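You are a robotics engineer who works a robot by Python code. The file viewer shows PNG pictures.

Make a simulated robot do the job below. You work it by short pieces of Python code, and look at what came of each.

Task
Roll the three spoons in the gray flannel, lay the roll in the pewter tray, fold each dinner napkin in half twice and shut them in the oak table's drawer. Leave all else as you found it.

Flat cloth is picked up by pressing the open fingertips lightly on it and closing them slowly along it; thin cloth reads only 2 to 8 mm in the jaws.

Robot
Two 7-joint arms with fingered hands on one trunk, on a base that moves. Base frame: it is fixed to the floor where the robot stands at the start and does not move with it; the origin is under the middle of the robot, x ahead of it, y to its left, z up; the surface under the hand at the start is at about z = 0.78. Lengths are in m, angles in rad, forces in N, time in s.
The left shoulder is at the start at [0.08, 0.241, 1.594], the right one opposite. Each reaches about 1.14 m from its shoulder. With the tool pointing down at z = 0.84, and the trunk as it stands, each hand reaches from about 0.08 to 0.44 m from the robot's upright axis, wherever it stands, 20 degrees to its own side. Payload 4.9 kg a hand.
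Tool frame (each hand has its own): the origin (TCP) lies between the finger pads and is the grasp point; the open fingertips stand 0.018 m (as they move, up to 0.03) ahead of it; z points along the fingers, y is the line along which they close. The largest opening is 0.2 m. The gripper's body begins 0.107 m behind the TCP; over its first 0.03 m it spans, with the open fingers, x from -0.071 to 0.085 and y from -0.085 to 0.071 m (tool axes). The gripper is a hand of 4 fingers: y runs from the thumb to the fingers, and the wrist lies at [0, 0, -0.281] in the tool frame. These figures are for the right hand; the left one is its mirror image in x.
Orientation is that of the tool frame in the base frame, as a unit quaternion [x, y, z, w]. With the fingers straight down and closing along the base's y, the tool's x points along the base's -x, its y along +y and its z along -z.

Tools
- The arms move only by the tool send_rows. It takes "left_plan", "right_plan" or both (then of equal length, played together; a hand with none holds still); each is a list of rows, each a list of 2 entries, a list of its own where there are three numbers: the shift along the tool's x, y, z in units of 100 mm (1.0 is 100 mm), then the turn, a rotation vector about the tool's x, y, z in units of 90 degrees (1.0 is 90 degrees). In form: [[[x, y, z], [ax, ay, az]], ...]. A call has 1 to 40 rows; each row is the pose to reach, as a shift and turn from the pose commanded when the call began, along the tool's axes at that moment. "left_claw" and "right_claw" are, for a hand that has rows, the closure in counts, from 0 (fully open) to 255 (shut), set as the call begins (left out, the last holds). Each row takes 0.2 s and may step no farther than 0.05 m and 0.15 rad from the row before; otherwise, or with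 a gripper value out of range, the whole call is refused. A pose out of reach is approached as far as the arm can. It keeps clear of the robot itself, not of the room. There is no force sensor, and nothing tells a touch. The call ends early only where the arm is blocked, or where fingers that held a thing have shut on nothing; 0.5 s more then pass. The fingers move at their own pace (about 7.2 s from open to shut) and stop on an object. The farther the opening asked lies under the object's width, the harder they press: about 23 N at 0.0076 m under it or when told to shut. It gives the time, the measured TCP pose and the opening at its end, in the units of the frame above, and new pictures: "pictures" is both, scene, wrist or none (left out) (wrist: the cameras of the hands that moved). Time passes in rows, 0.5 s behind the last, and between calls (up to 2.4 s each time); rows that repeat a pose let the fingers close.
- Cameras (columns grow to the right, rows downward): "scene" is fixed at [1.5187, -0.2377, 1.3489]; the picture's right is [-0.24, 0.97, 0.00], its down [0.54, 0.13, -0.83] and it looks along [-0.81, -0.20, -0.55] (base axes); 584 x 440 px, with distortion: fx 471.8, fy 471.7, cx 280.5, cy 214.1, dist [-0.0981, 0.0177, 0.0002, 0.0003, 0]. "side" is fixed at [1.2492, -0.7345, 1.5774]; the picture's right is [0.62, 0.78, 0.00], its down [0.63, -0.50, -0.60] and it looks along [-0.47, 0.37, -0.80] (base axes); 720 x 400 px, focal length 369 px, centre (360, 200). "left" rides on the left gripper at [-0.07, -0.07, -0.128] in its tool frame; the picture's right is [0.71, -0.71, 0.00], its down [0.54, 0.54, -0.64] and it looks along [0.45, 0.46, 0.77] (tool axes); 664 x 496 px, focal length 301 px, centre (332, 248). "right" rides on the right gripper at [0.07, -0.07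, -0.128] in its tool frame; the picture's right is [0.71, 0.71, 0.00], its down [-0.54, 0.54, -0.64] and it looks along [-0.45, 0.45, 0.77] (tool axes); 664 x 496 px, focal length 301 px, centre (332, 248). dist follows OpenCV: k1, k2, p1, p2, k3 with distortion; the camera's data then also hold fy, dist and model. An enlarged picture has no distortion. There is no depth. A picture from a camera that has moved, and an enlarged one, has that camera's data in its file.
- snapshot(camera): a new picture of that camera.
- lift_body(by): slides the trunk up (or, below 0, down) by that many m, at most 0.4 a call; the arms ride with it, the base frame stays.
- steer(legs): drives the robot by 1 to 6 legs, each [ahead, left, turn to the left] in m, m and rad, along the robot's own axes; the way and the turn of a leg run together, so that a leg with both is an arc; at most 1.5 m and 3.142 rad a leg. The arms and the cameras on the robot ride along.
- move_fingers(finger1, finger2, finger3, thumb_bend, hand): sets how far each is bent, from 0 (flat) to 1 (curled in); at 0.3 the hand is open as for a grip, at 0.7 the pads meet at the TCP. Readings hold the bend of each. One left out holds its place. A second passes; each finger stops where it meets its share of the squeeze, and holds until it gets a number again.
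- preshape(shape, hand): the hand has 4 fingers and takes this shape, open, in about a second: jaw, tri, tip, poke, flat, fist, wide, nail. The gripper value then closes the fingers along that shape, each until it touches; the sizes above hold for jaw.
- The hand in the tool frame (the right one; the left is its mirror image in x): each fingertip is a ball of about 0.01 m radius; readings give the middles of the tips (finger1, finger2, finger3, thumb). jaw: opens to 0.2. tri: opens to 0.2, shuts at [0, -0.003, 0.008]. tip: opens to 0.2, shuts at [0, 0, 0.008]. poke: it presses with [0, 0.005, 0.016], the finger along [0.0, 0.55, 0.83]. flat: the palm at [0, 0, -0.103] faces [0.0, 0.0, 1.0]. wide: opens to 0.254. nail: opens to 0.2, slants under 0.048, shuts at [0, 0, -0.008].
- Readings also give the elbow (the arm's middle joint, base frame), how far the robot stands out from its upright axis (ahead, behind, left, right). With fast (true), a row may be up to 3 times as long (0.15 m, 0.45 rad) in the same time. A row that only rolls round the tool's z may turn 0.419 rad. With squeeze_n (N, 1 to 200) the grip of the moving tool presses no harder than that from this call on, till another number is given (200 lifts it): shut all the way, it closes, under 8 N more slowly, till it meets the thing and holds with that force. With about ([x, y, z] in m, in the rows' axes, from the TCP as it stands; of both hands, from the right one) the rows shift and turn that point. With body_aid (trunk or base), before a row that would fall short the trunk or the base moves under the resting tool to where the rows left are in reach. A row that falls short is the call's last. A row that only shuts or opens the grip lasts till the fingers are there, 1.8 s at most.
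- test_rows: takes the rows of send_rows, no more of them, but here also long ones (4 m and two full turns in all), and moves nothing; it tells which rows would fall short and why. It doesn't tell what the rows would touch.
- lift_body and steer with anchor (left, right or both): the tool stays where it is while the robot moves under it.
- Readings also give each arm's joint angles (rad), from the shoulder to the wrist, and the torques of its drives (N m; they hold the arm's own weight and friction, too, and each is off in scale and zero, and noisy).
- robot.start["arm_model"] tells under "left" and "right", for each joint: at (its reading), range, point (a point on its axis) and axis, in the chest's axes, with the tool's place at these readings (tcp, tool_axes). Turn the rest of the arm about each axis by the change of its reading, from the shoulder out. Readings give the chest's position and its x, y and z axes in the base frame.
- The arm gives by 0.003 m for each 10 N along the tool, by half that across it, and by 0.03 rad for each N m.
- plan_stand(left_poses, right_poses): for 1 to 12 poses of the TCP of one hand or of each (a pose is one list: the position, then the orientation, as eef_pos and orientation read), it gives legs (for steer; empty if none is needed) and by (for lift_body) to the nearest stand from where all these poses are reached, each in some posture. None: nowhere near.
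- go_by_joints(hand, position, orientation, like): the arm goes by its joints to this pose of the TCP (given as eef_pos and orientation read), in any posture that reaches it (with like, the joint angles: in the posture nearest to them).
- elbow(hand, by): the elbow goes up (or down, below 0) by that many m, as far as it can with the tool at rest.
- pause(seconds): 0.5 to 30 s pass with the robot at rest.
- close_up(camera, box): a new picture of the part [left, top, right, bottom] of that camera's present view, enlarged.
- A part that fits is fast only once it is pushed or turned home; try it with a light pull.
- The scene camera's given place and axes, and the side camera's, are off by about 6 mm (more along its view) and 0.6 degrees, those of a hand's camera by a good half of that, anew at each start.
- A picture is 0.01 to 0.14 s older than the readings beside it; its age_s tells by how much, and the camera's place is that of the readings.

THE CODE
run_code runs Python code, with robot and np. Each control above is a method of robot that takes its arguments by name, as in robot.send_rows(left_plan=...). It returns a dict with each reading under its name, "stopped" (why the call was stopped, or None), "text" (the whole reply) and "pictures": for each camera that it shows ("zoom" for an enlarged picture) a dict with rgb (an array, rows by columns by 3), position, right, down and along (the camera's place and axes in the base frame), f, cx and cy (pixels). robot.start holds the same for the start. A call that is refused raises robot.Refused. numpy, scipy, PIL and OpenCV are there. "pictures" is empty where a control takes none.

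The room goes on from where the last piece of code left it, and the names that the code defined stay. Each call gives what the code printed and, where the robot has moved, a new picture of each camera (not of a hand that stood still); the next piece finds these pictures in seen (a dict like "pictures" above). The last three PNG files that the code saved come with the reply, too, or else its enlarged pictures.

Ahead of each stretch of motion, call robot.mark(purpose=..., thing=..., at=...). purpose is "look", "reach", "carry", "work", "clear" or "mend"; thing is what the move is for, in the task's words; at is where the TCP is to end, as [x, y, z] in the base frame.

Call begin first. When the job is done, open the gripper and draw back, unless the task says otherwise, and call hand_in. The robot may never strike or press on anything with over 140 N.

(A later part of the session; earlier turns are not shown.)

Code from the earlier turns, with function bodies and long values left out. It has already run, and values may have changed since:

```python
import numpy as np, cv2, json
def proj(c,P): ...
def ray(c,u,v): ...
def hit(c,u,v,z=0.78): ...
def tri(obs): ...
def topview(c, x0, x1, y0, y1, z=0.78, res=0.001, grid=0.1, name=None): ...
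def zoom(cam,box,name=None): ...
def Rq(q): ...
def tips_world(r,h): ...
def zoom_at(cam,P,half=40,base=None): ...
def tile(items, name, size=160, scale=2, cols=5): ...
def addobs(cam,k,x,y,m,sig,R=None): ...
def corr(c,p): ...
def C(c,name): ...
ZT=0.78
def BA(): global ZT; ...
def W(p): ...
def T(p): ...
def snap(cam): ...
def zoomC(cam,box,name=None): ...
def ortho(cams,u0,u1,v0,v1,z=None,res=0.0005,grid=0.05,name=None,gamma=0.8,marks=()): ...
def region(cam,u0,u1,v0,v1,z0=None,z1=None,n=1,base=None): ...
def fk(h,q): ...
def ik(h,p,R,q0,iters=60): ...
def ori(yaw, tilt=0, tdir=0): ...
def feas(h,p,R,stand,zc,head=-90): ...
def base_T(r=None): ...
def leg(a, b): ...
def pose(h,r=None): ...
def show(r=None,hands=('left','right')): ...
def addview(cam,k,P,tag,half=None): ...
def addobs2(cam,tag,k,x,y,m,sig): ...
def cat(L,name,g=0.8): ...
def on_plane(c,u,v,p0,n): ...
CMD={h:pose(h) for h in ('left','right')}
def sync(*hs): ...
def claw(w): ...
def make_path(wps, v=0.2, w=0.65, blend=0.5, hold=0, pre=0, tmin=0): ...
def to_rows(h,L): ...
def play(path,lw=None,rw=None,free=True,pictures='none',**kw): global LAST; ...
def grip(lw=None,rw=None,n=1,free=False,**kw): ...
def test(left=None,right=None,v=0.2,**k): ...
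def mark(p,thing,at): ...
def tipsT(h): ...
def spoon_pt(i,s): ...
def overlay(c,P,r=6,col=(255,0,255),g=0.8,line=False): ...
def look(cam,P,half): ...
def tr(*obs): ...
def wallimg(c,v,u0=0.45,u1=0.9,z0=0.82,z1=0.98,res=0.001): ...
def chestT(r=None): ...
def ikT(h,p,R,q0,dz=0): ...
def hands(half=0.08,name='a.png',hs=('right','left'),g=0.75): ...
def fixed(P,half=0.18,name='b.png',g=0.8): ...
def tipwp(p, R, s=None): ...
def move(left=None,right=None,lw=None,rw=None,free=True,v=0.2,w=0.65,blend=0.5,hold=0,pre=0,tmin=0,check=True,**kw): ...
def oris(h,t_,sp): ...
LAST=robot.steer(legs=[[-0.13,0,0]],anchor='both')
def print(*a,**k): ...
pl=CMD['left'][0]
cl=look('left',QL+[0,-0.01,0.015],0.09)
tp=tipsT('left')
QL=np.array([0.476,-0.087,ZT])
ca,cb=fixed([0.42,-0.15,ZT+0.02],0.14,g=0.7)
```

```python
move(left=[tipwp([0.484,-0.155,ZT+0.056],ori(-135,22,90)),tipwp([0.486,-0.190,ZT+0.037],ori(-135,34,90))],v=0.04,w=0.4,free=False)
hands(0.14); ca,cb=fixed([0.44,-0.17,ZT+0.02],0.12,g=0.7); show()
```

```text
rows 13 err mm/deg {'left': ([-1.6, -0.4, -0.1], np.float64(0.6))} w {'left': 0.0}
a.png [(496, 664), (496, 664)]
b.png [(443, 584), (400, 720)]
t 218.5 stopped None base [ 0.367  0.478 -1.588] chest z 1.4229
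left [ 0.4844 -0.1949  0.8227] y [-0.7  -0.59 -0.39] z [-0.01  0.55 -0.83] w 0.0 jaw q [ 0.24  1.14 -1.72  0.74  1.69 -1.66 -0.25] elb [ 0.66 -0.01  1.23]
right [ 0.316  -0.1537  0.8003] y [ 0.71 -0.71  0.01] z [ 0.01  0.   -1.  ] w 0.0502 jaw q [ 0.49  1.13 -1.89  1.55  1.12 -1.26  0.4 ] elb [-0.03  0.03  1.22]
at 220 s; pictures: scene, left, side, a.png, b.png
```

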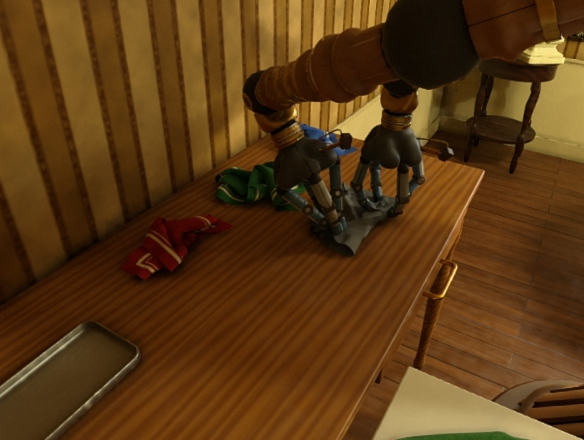

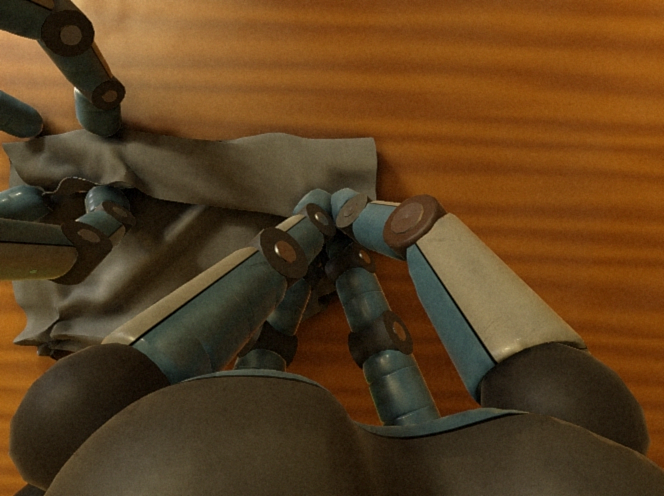

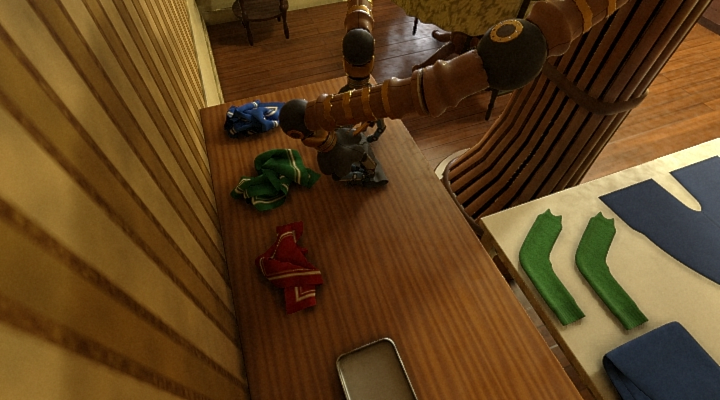

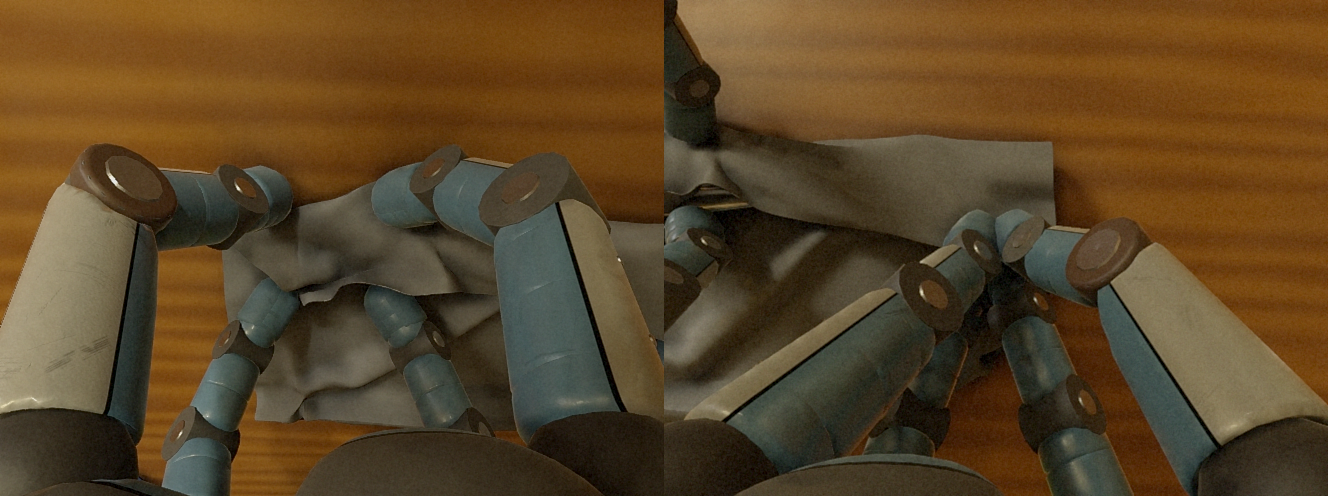

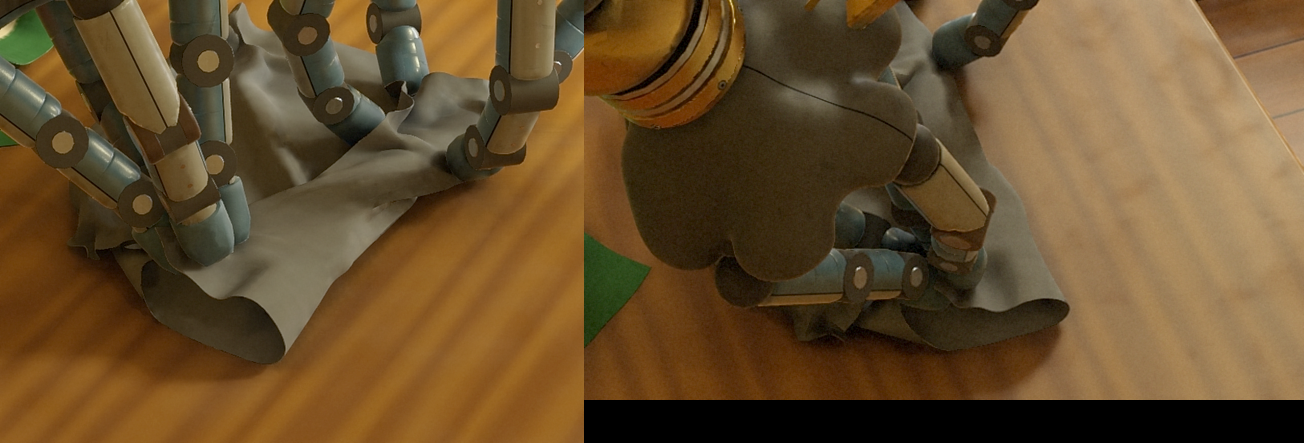

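```python
mark('clear','gray flannel',[0.47,-0.25,ZT+0.07])
pl,Rl=CMD['left']; pr=CMD['right'][0]
move(left=[(pl+[0,-0.006,-0.001],None)],lw=0.036,tmin=0.7,free=False)
mark('reach','gray flannel',[0.47,-0.265,ZT+0.022])
move(left=[(pl+[0,-0.035,0.012],ori(-135,25,90),0.05),([0.474,-0.25,ZT+0.075],ori(-135),0.1)],right=[(pr+[0,-0.012,0.03],None,0.05),([0.30,-0.26,ZT+0.075],ori(-45),0.1)],rw=0.036)
cr=snap('right'); cl=snap('left'); ca,cb=fixed([0.40,-0.21,ZT+0.02],0.15,g=0.7); cr,cl=hands(0.15)
```

```text
rows 4 err mm/deg {'left': ([0.6, 0.0, 0.7], np.float64(0.5))} w {'left': 0.0366}
NOTE ['stopped in row 6 (right hand): the held thing left the tool; the commanded pose is now the measured one']
rows 11 err mm/deg {'left': ([10.7, 17.7, -15.2], np.float64(20.3)), 'right': ([12.5, 77.2, -20.8], np.float64(0.4))} w {'left': 0.0366, 'right': 0.0357}
t 223.9 stopped stopped in row 6 (right hand): the held thing left the tool; the commanded pose is now the measured one base [ 0.367  0.478 -1.588] chest z 1.4232
left [ 0.4847 -0.2323  0.839 ] y [-0.71 -0.66 -0.24] z [-0.    0.35 -0.94] w 0.0366 jaw q [ 0.36  1.21 -1.77  1.    1.59 -1.48 -0.11] elb [ 0.71 -0.01  1.26]
right [ 0.3125 -0.1828  0.8334] y [ 0.71 -0.71  0.  ] z [ 0.01  0.   -1.  ] w 0.0357 jaw q [ 0.47  1.18 -1.84  1.52  1.18 -1.29  0.36] elb [-0.03  0.02  1.24]
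Traceback (most recent call last):
  File "code77", line 6, in <module>
    move(left=[(pl+[0,-0.035,0.012],ori(-135,25,90),0.05),([0.474,-0.25,ZT+0.075],ori(-135),0.1)],right=[(pr+[0,-0.012,0.03],None,0.05),([0.30,-0.26,ZT+0.075],ori(-45),0.1)],rw=0.036)
    ~~~~^^^^^^^^^^^^^^^^^^^^^^^^^^^^^^^^^^^^^^^^^^^^^^^^^^^^^^^^^^^^^^^^^^^^^^^^^^^^^^^^^^^^^^^^^^^^^^^^^^^^^^^^^^^^^^^^^^^^^^^^^^^^^^^^^^^^^^^^^^^^^^^^^^^^^^^^^^^^^^^^^^^^^^^^^^^^^^^
  File "code59", line 10, in move
    return play(path,lw,rw,free,**kw)
  File "code13", line 46, in play
    if bad: sync(*hs); show(); raise RuntimeError(f"stopped: {LAST['stopped']}")
                               ^^^^^^^^^^^^^^^^^^^^^^^^^^^^^^^^^^^^^^^^^^^^^^^^^
RuntimeError: stopped: stopped in row 6 (right hand): the held thing left the tool; the commanded pose is now the measured one
at 224 s; pictures: scene, right, left, side
```

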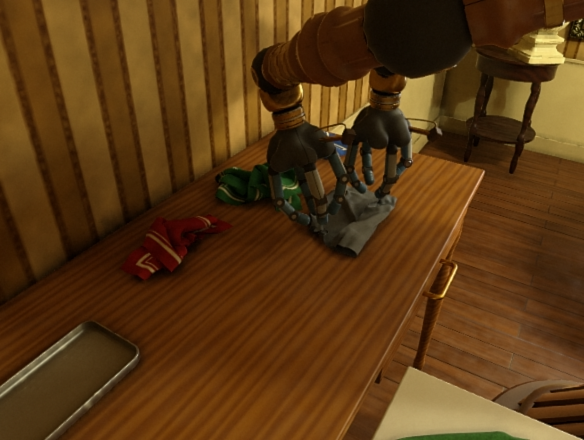

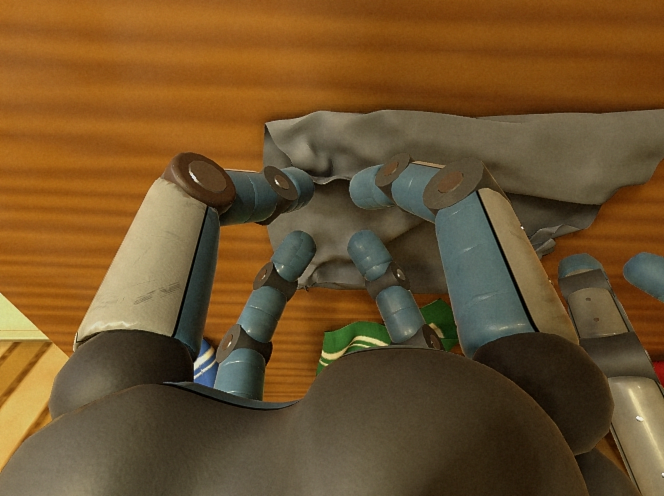

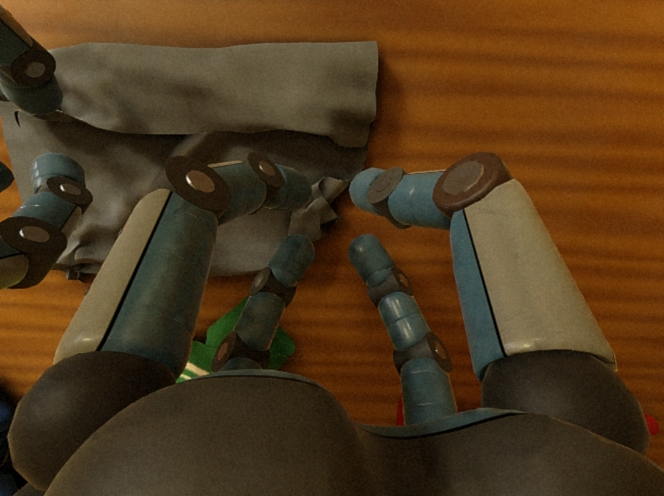

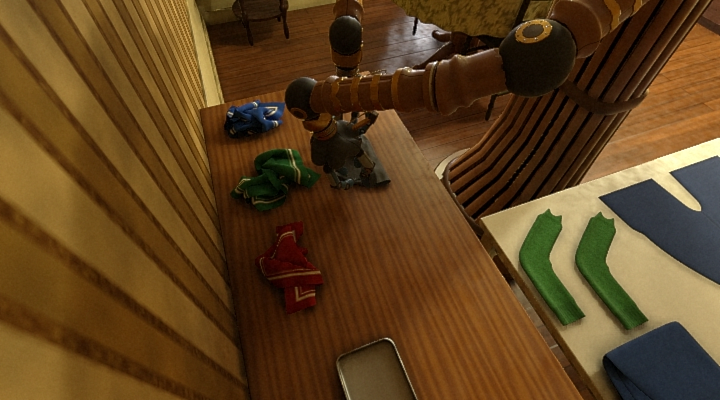

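```python
move(left=[([0.474,-0.25,ZT+0.07],ori(-135),0.1)],right=[([0.30,-0.255,ZT+0.07],ori(-45),0.1)])
ca,cb=fixed([0.40,-0.21,ZT+0.02],0.15,g=0.7); cr=snap('right'); cl=snap('left')
ortho([cr],0.22,0.56,-0.33,-0.12,z=ZT+0.008,name='a.png',res=0.0004,marks=tipsT('right'),grid=0.02)
ortho([cl],0.22,0.56,-0.33,-0.12,z=ZT+0.008,name='c.png',res=0.0004,marks=tipsT('left'),grid=0.02)
```

```text
rows 7 err mm/deg {'left': ([-0.2, 0.1, 0.2], np.float64(0.2)), 'right': ([0.4, -0.2, 0.0], np.float64(0.1))} w {'left': 0.0366, 'right': 0.0357}
b.png [(443, 584), (400, 720)]
at 226 s; pictures: scene, right, left, side, b.png, a.png, c.png
```

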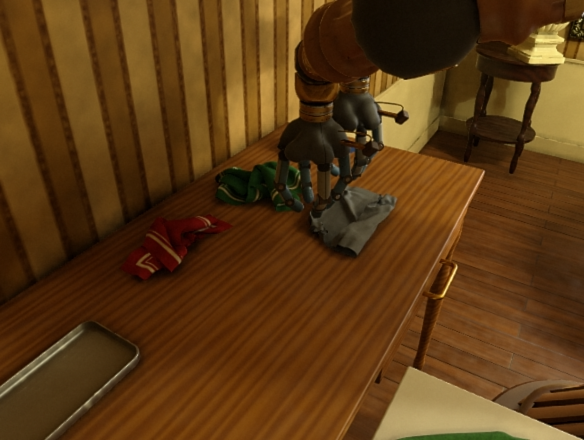

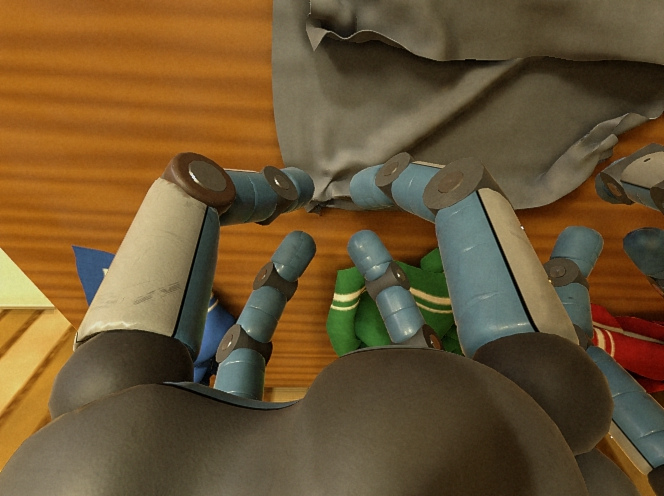

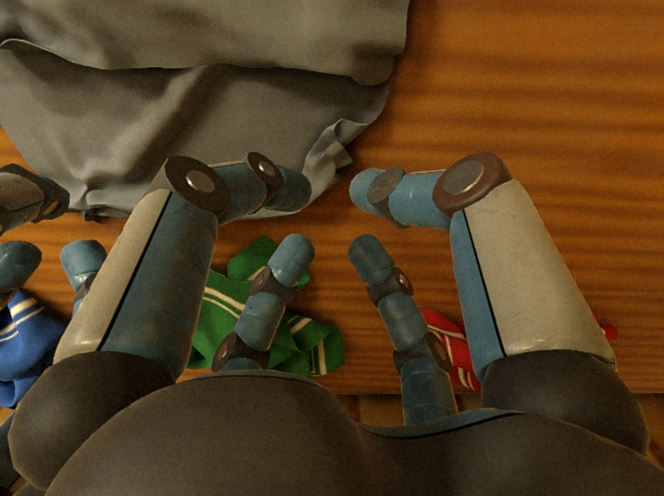

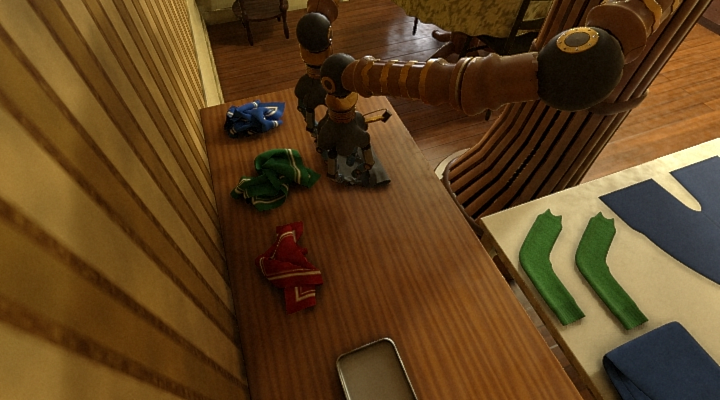

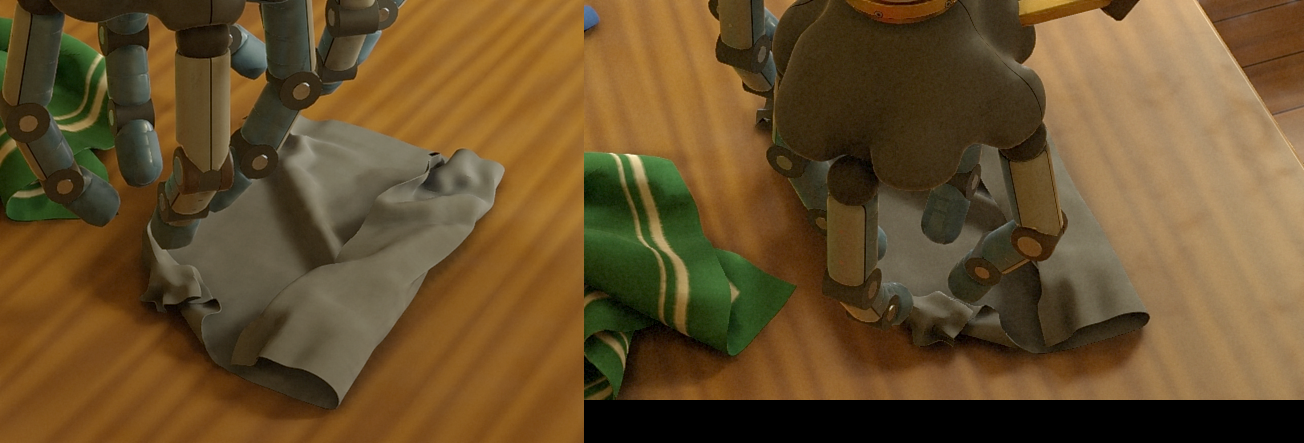

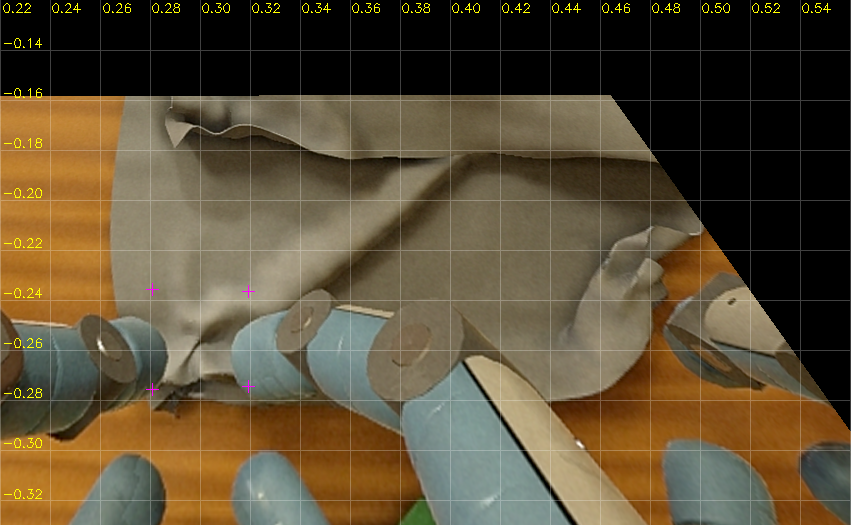

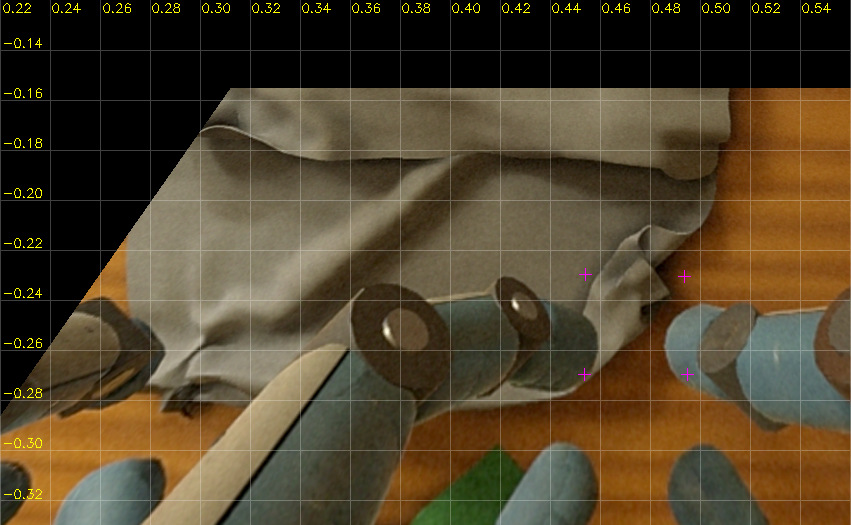

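```python
PL=np.array([0.448,-0.272,ZT]); PR=np.array([0.283,-0.276,ZT])
mark('reach','gray flannel',PL+[0,0,0.021])
move(left=[(PL+[0,0,0.055],ori(-125),0.07),(PL+[0,0,0.0215],None,0.045)],right=[(PR+[0,0,0.055],ori(-45),0.07),(PR+[0,0,0.020],None,0.045)],lw=0.04,rw=0.04,free=False)
hands(0.08,'c.png')
move(left=[(PL+[0,0.001,0.0215],None)],right=[(PR+[0,0.002,0.020],None)],lw=0,rw=0,tmin=1.6,free=False,squeeze_n=16)
print(LAST['left_fingertips'],LAST['right_fingertips'])
mark('work','gray flannel',[0.455,-0.09,ZT+0.04])
move(left=[(PL+[0,0.003,0.04],None,0.05),(PL+[0.002,0.018,0.062],None,0.05)],right=[(PR+[0,0.004,0.04],None,0.05),(PR+[0,0.02,0.06],None,0.05)])
hands(0.14); fixed([0.40,-0.21,ZT+0.03],0.15,g=0.7);
```

```text
rows 10 err mm/deg {'left': ([-0.3, -0.3, -0.4], np.float64(0.2)), 'right': ([0.0, -0.1, 0.5], np.float64(0.1))} w {'left': 0.04, 'right': 0.0397}
c.png [(496, 664), (496, 664)]
rows 8 err mm/deg {'left': ([-0.6, -1.1, 1.1], np.float64(0.2)), 'right': ([-0.1, -1.2, 3.2], np.float64(0.3))} w {'left': 0.0, 'right': 0.0}
[[-0.0129, -0.0012, 0.0091], [-0.0006, 0.0118, 0.0115], [0.0091, 0.0007, 0.0096], [0.0, -0.0089, 0.01]] [[0.0121, -0.001, 0.0087], [0.0022, 0.0066, 0.0124], [-0.0106, 0.002, 0.0109], [0.0003, -0.0061, 0.0111]]
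rows 8 err mm/deg {'left': ([-0.1, -0.1, -0.5], np.float64(0.2)), 'right': ([0.1, 0.3, -0.2], np.float64(0.1))} w {'left': 0.0, 'right': 0.0}
a.png [(496, 664), (496, 664)]
b.png [(443, 584), (400, 720)]
at 236 s; pictures: scene, right, left, side, c.png, a.png, b.png
```

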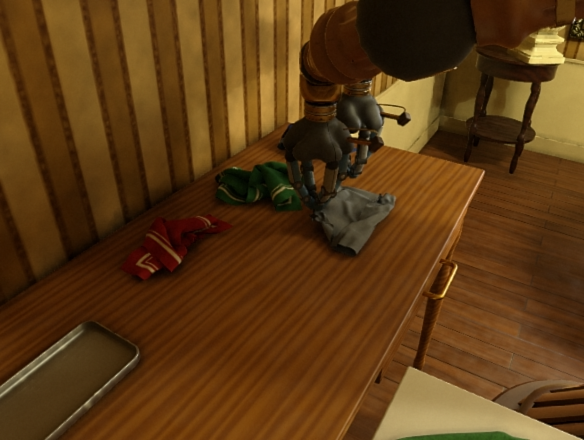

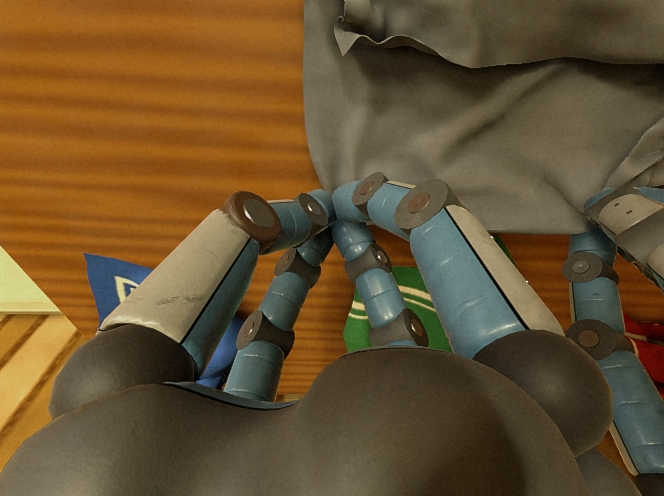

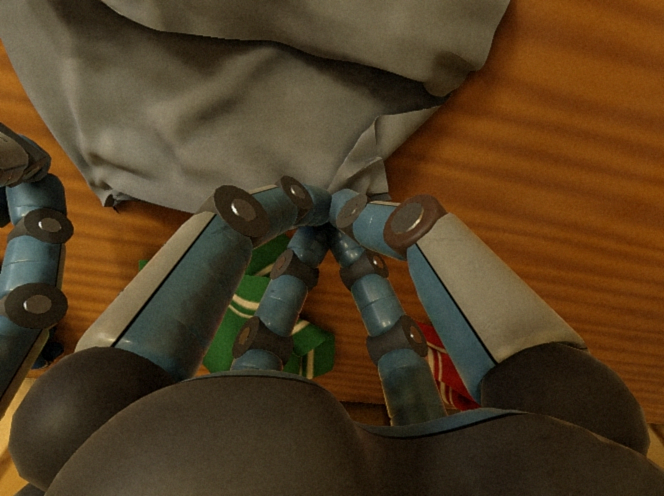

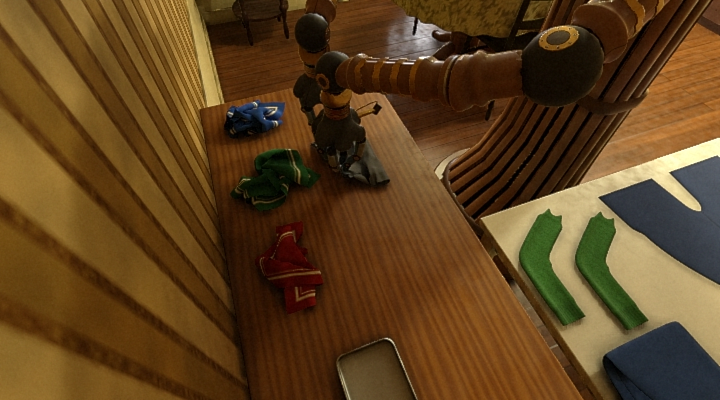

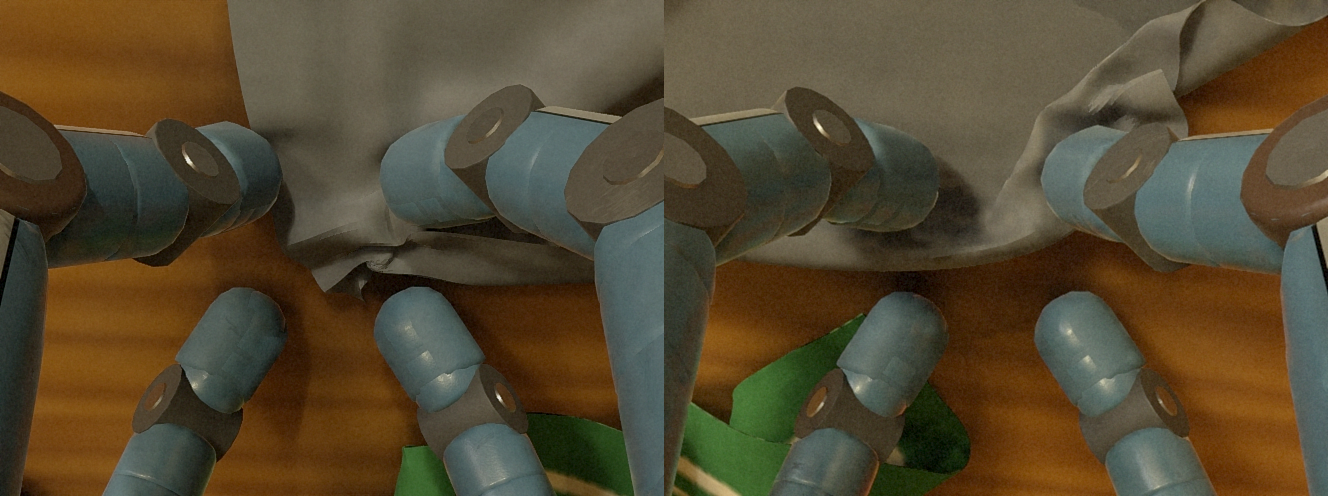

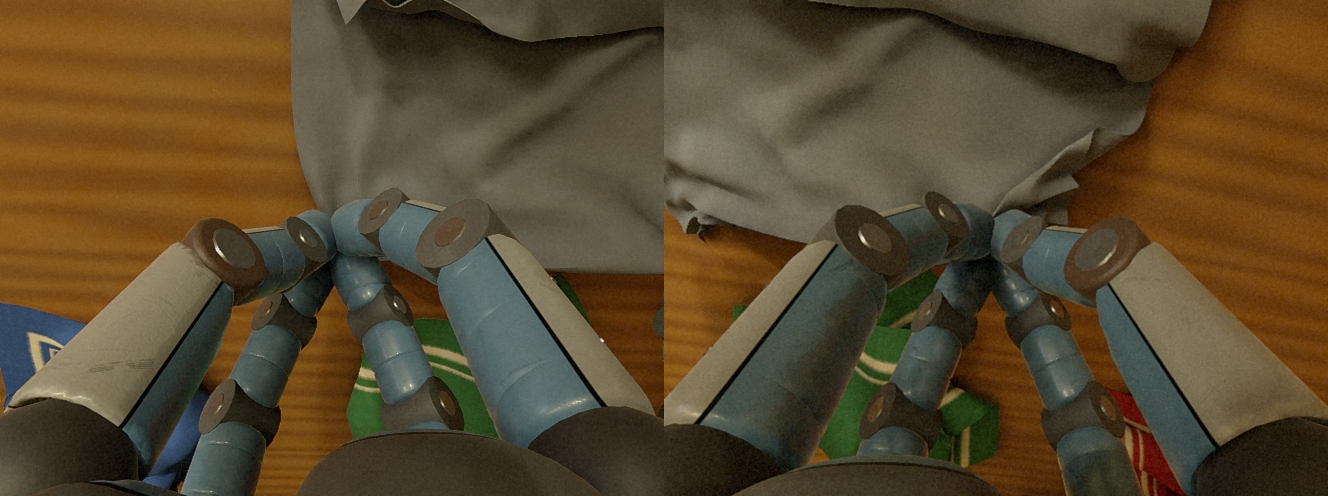

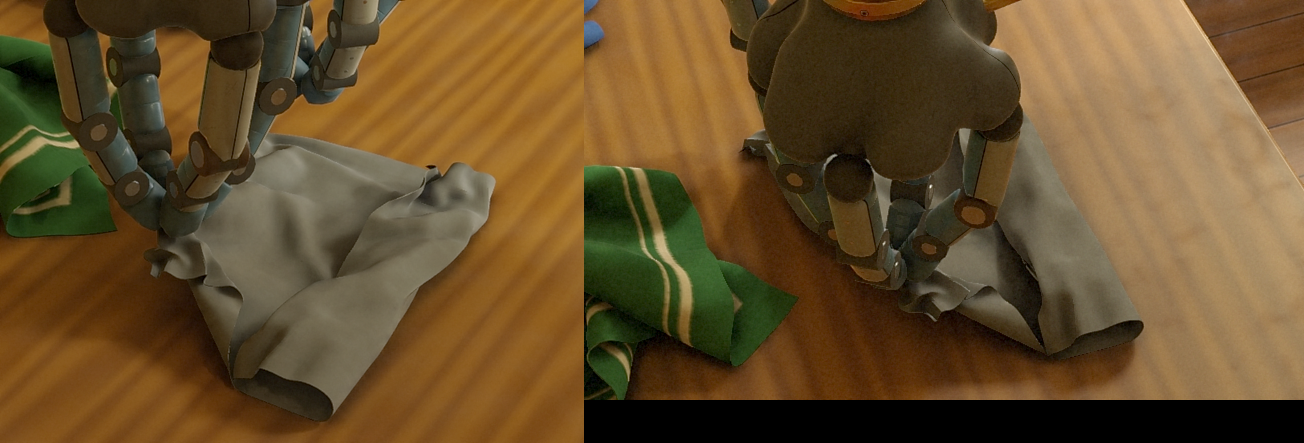

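```python
mark('mend','gray flannel',[0.30,-0.256,ZT+0.0165])
move(left=[([0.463,-0.238,ZT+0.066],ori(-130))],right=[([0.299,-0.254,ZT+0.05],ori(-45))],rw=0.054,tmin=1.6)
cr=snap('right')
ortho([cr],0.22,0.46,-0.32,-0.15,z=ZT+0.004,name='a.png',res=0.0003,marks=tipsT('right'),grid=0.02)
fixed([0.38,-0.21,ZT+0.03],0.15,g=0.7);
```

```text
rows 8 err mm/deg {'left': ([-0.3, -0.5, 0.0], np.float64(0.5)), 'right': ([-0.6, 0.2, -0.3], np.float64(0.0))} w {'left': 0.0, 'right': 0.0549}
b.png [(443, 584), (400, 720)]
at 239 s; pictures: scene, right, left, side, a.png, b.png
```

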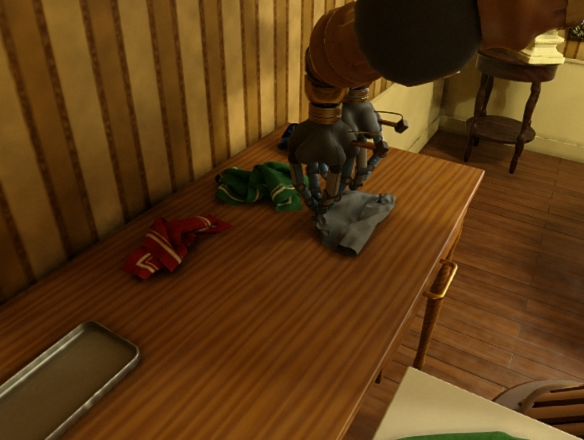

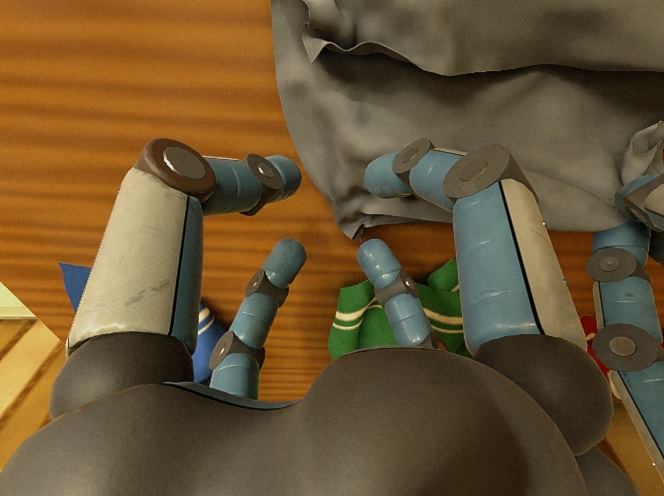

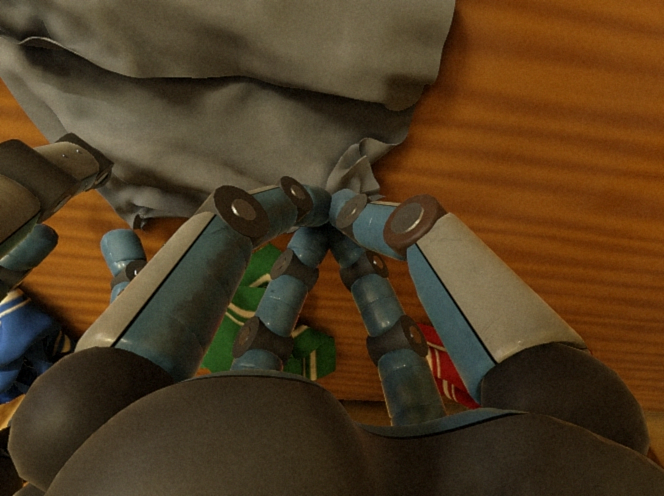

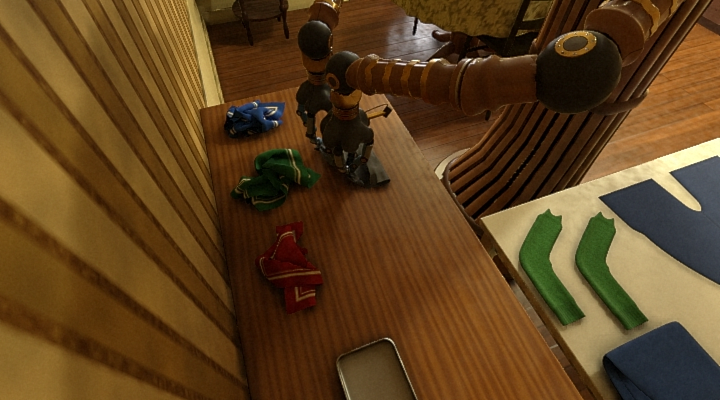

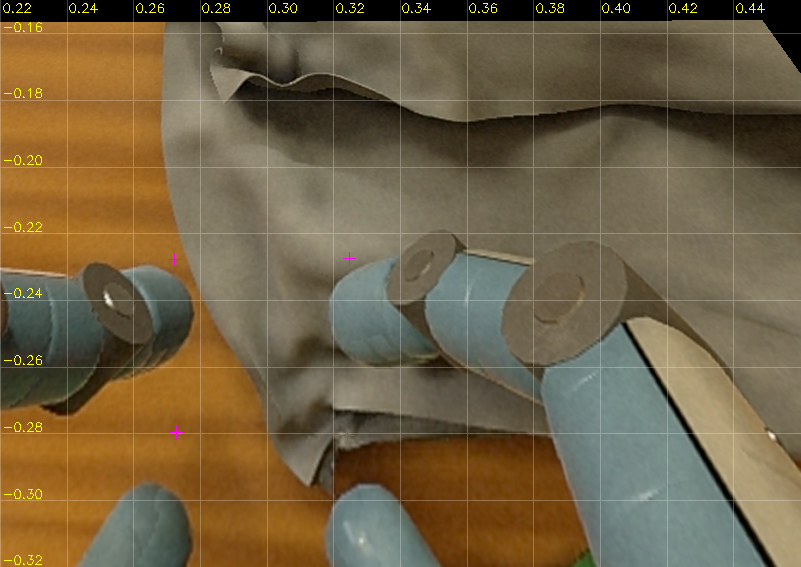

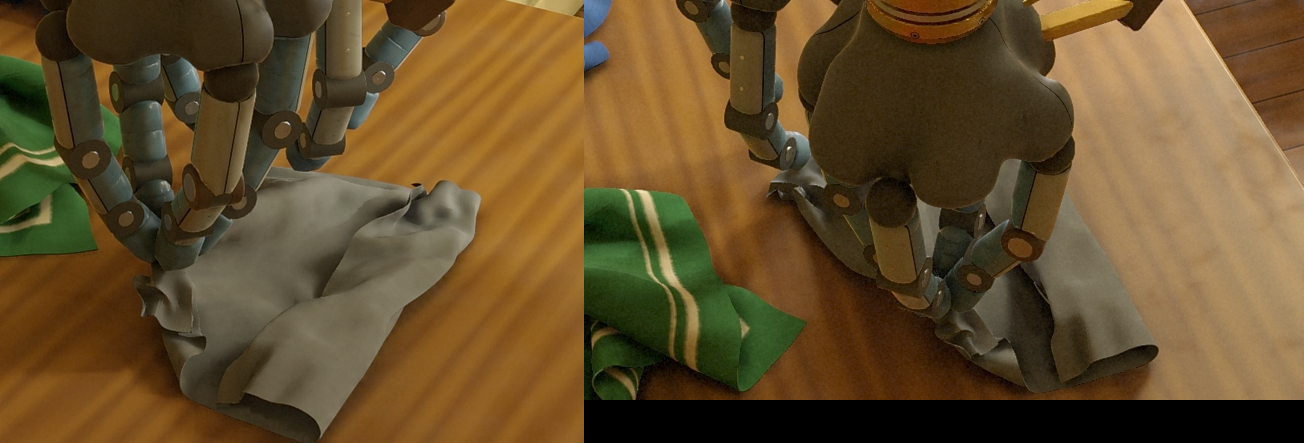

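```python
mark('work','gray flannel',[0.45,-0.16,ZT+0.08])
move(left=[tipwp([0.456,-0.20,ZT+0.072],ori(-135,10,-90)),tipwp([0.448,-0.155,ZT+0.078],ori(-135,24,-90))],right=[([0.294,-0.258,ZT+0.065],None),([0.293,-0.258,ZT+0.075],None)],v=0.05,w=0.4)
cr,cl=hands(0.15); ca,cb=fixed([0.38,-0.19,ZT+0.03],0.15,g=0.7);
```

```text
rows 12 err mm/deg {'left': ([0.3, 0.6, 0.5], np.float64(0.1)), 'right': ([0.2, -0.6, 1.1], np.float64(0.0))} w {'left': 0.0, 'right': 0.0549}
a.png [(496, 664), (496, 664)]
b.png [(443, 584), (400, 720)]
at 243 s; pictures: scene, right, left, side, a.png, b.png
```

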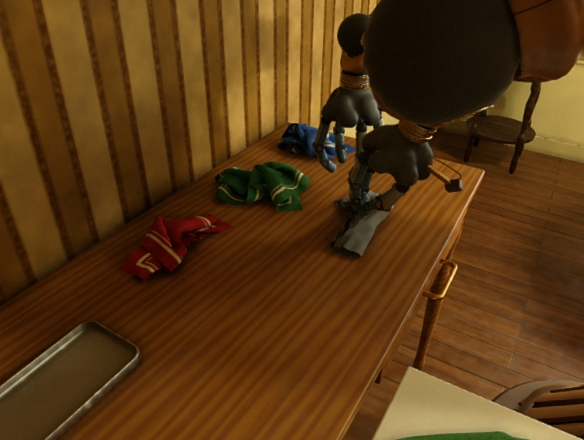

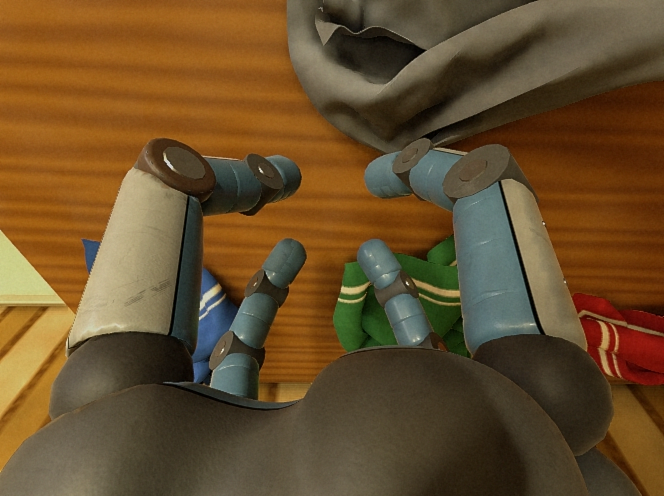

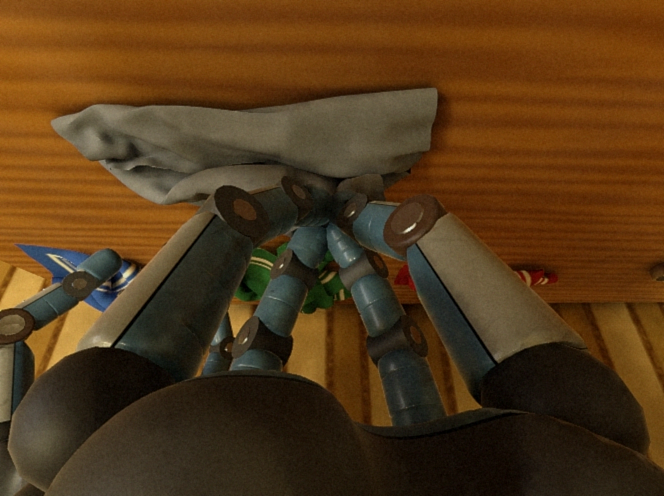

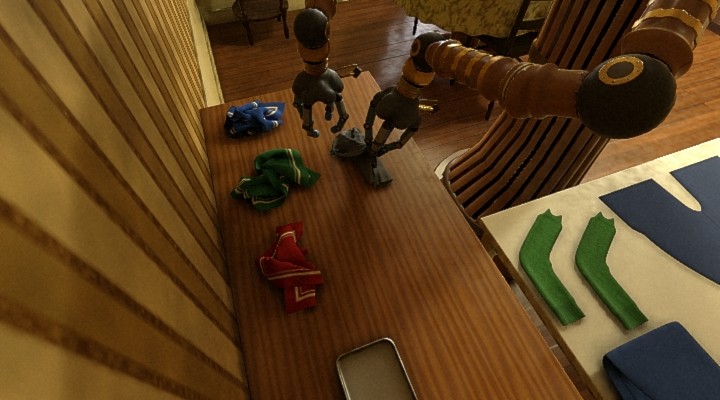

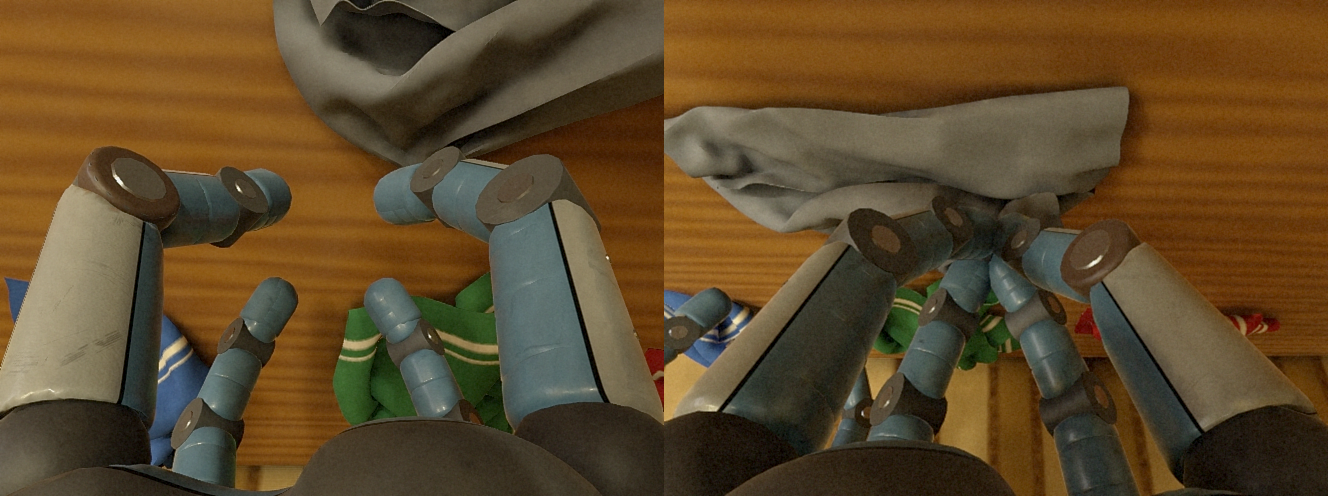

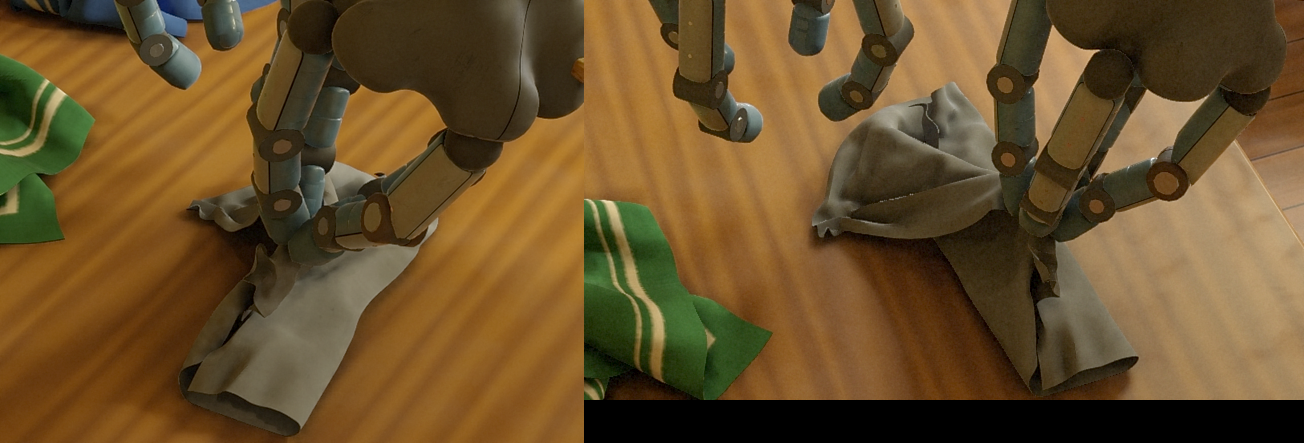

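```python
print('corner'); k=tr((ca,190,207),(cb,231,232))
c1=look('side',[0.34,-0.22,ZT+0.02],0.10); c2=look('scene',[0.34,-0.22,ZT+0.02],0.07); cat([c2['rgb'],c1['rgb']],'a.png',0.6)
ortho([snap('right')],0.24,0.46,-0.30,-0.15,z=ZT+0.012,name='b.png',res=0.0003,grid=0.02,marks=[k])
ortho([c1],0.24,0.46,-0.30,-0.15,z=ZT+0.012,name='c.png',res=0.0003,grid=0.02,marks=[k])
```

```text
corner
[ 0.3539 -0.2588  0.0034] err 0.0
a.png [(443, 584), (400, 720)]
at 243 s; pictures: a.png, b.png, c.png
```

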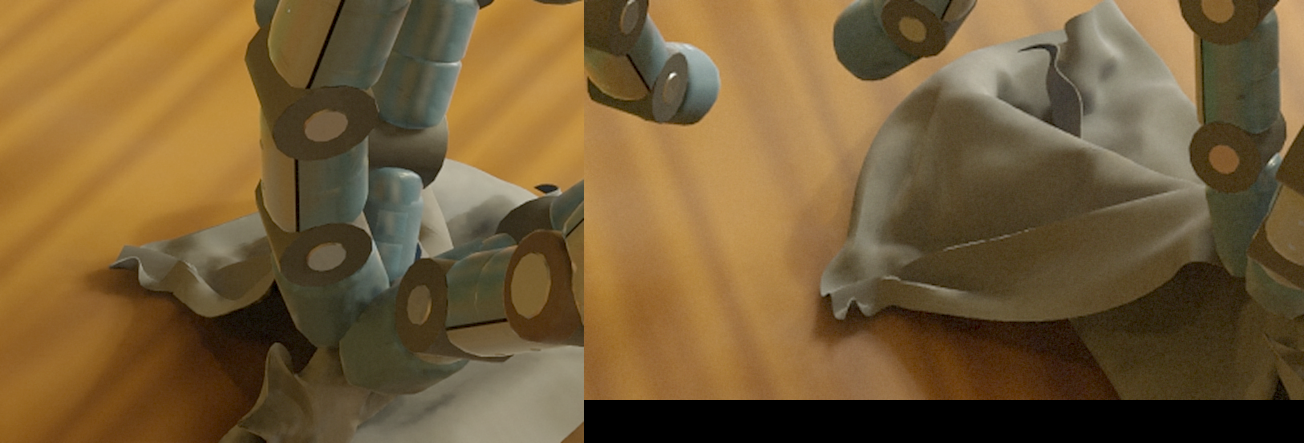

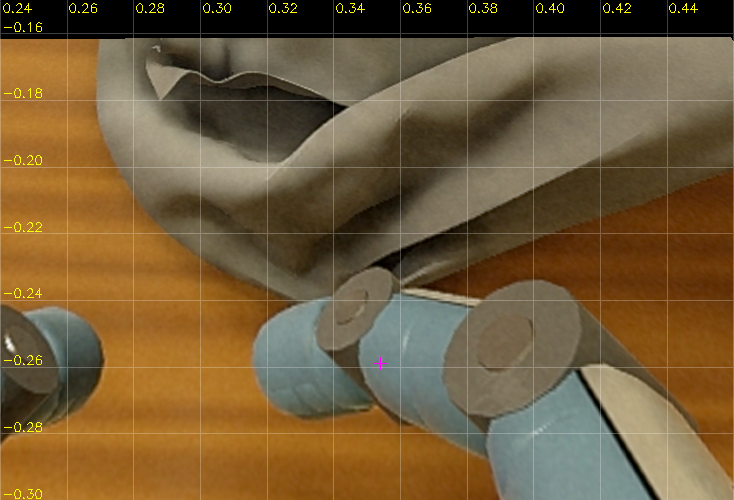

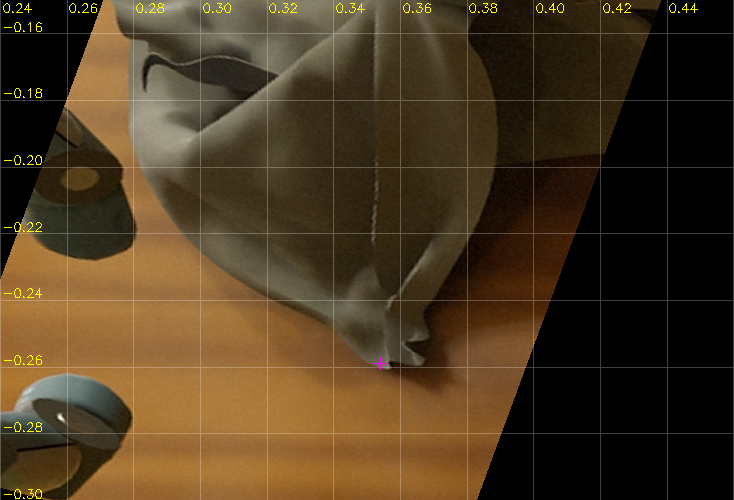

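```python
PR=np.array([0.342,-0.241,ZT])
mark('mend','gray flannel',PR+[0,0,0.017])
Ll=tipwp([0.448,-0.158,ZT+0.064],ori(-135,24,-90))
move(left=[(None,None),(None,None),Ll],right=[([0.30,-0.256,ZT+0.072],ori(25)),(PR+[0,0,0.062],ori(45),0.08),(PR+[0,0,0.017],None,0.045)],free=False)
hands(0.09,'c.png')
move(right=[(PR+[0,0.003,0.017],None)],rw=0,tmin=2.0,blend=0.3,free=False,squeeze_n=20)
print(LAST['right_fingertips'])
mark('work','gray flannel',[0.29,-0.10,ZT+0.04])
move(right=[(PR+[-0.004,0.003,0.04],None,0.05),(PR+[-0.025,0.01,0.062],None,0.05)])
hands(0.14); fixed([0.38,-0.19,ZT+0.03],0.15,g=0.7);
```

```text
rows 20 err mm/deg {'left': ([0.2, 0.2, -0.3], np.float64(0.1)), 'right': ([1.1, -0.0, 3.1], np.float64(0.3))} w {'left': 0.0, 'right': 0.0552}
c.png [(496, 664), (496, 664)]
rows 10 err mm/deg {'right': ([0.5, -2.0, 3.9], np.float64(0.2))} w {'right': 0.0025}
[[0.0103, 0.0018, 0.0085], [-0.0027, 0.0176, 0.0058], [-0.0085, 0.0059, 0.0082], [0.0, -0.0111, 0.0084]]
rows 8 err mm/deg {'right': ([0.5, 0.5, -0.3], np.float64(0.1))} w {'right': 0.0022}
a.png [(496, 664), (496, 664)]
b.png [(443, 584), (400, 720)]
at 254 s; pictures: scene, right, left, side, c.png, a.png, b.png
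```

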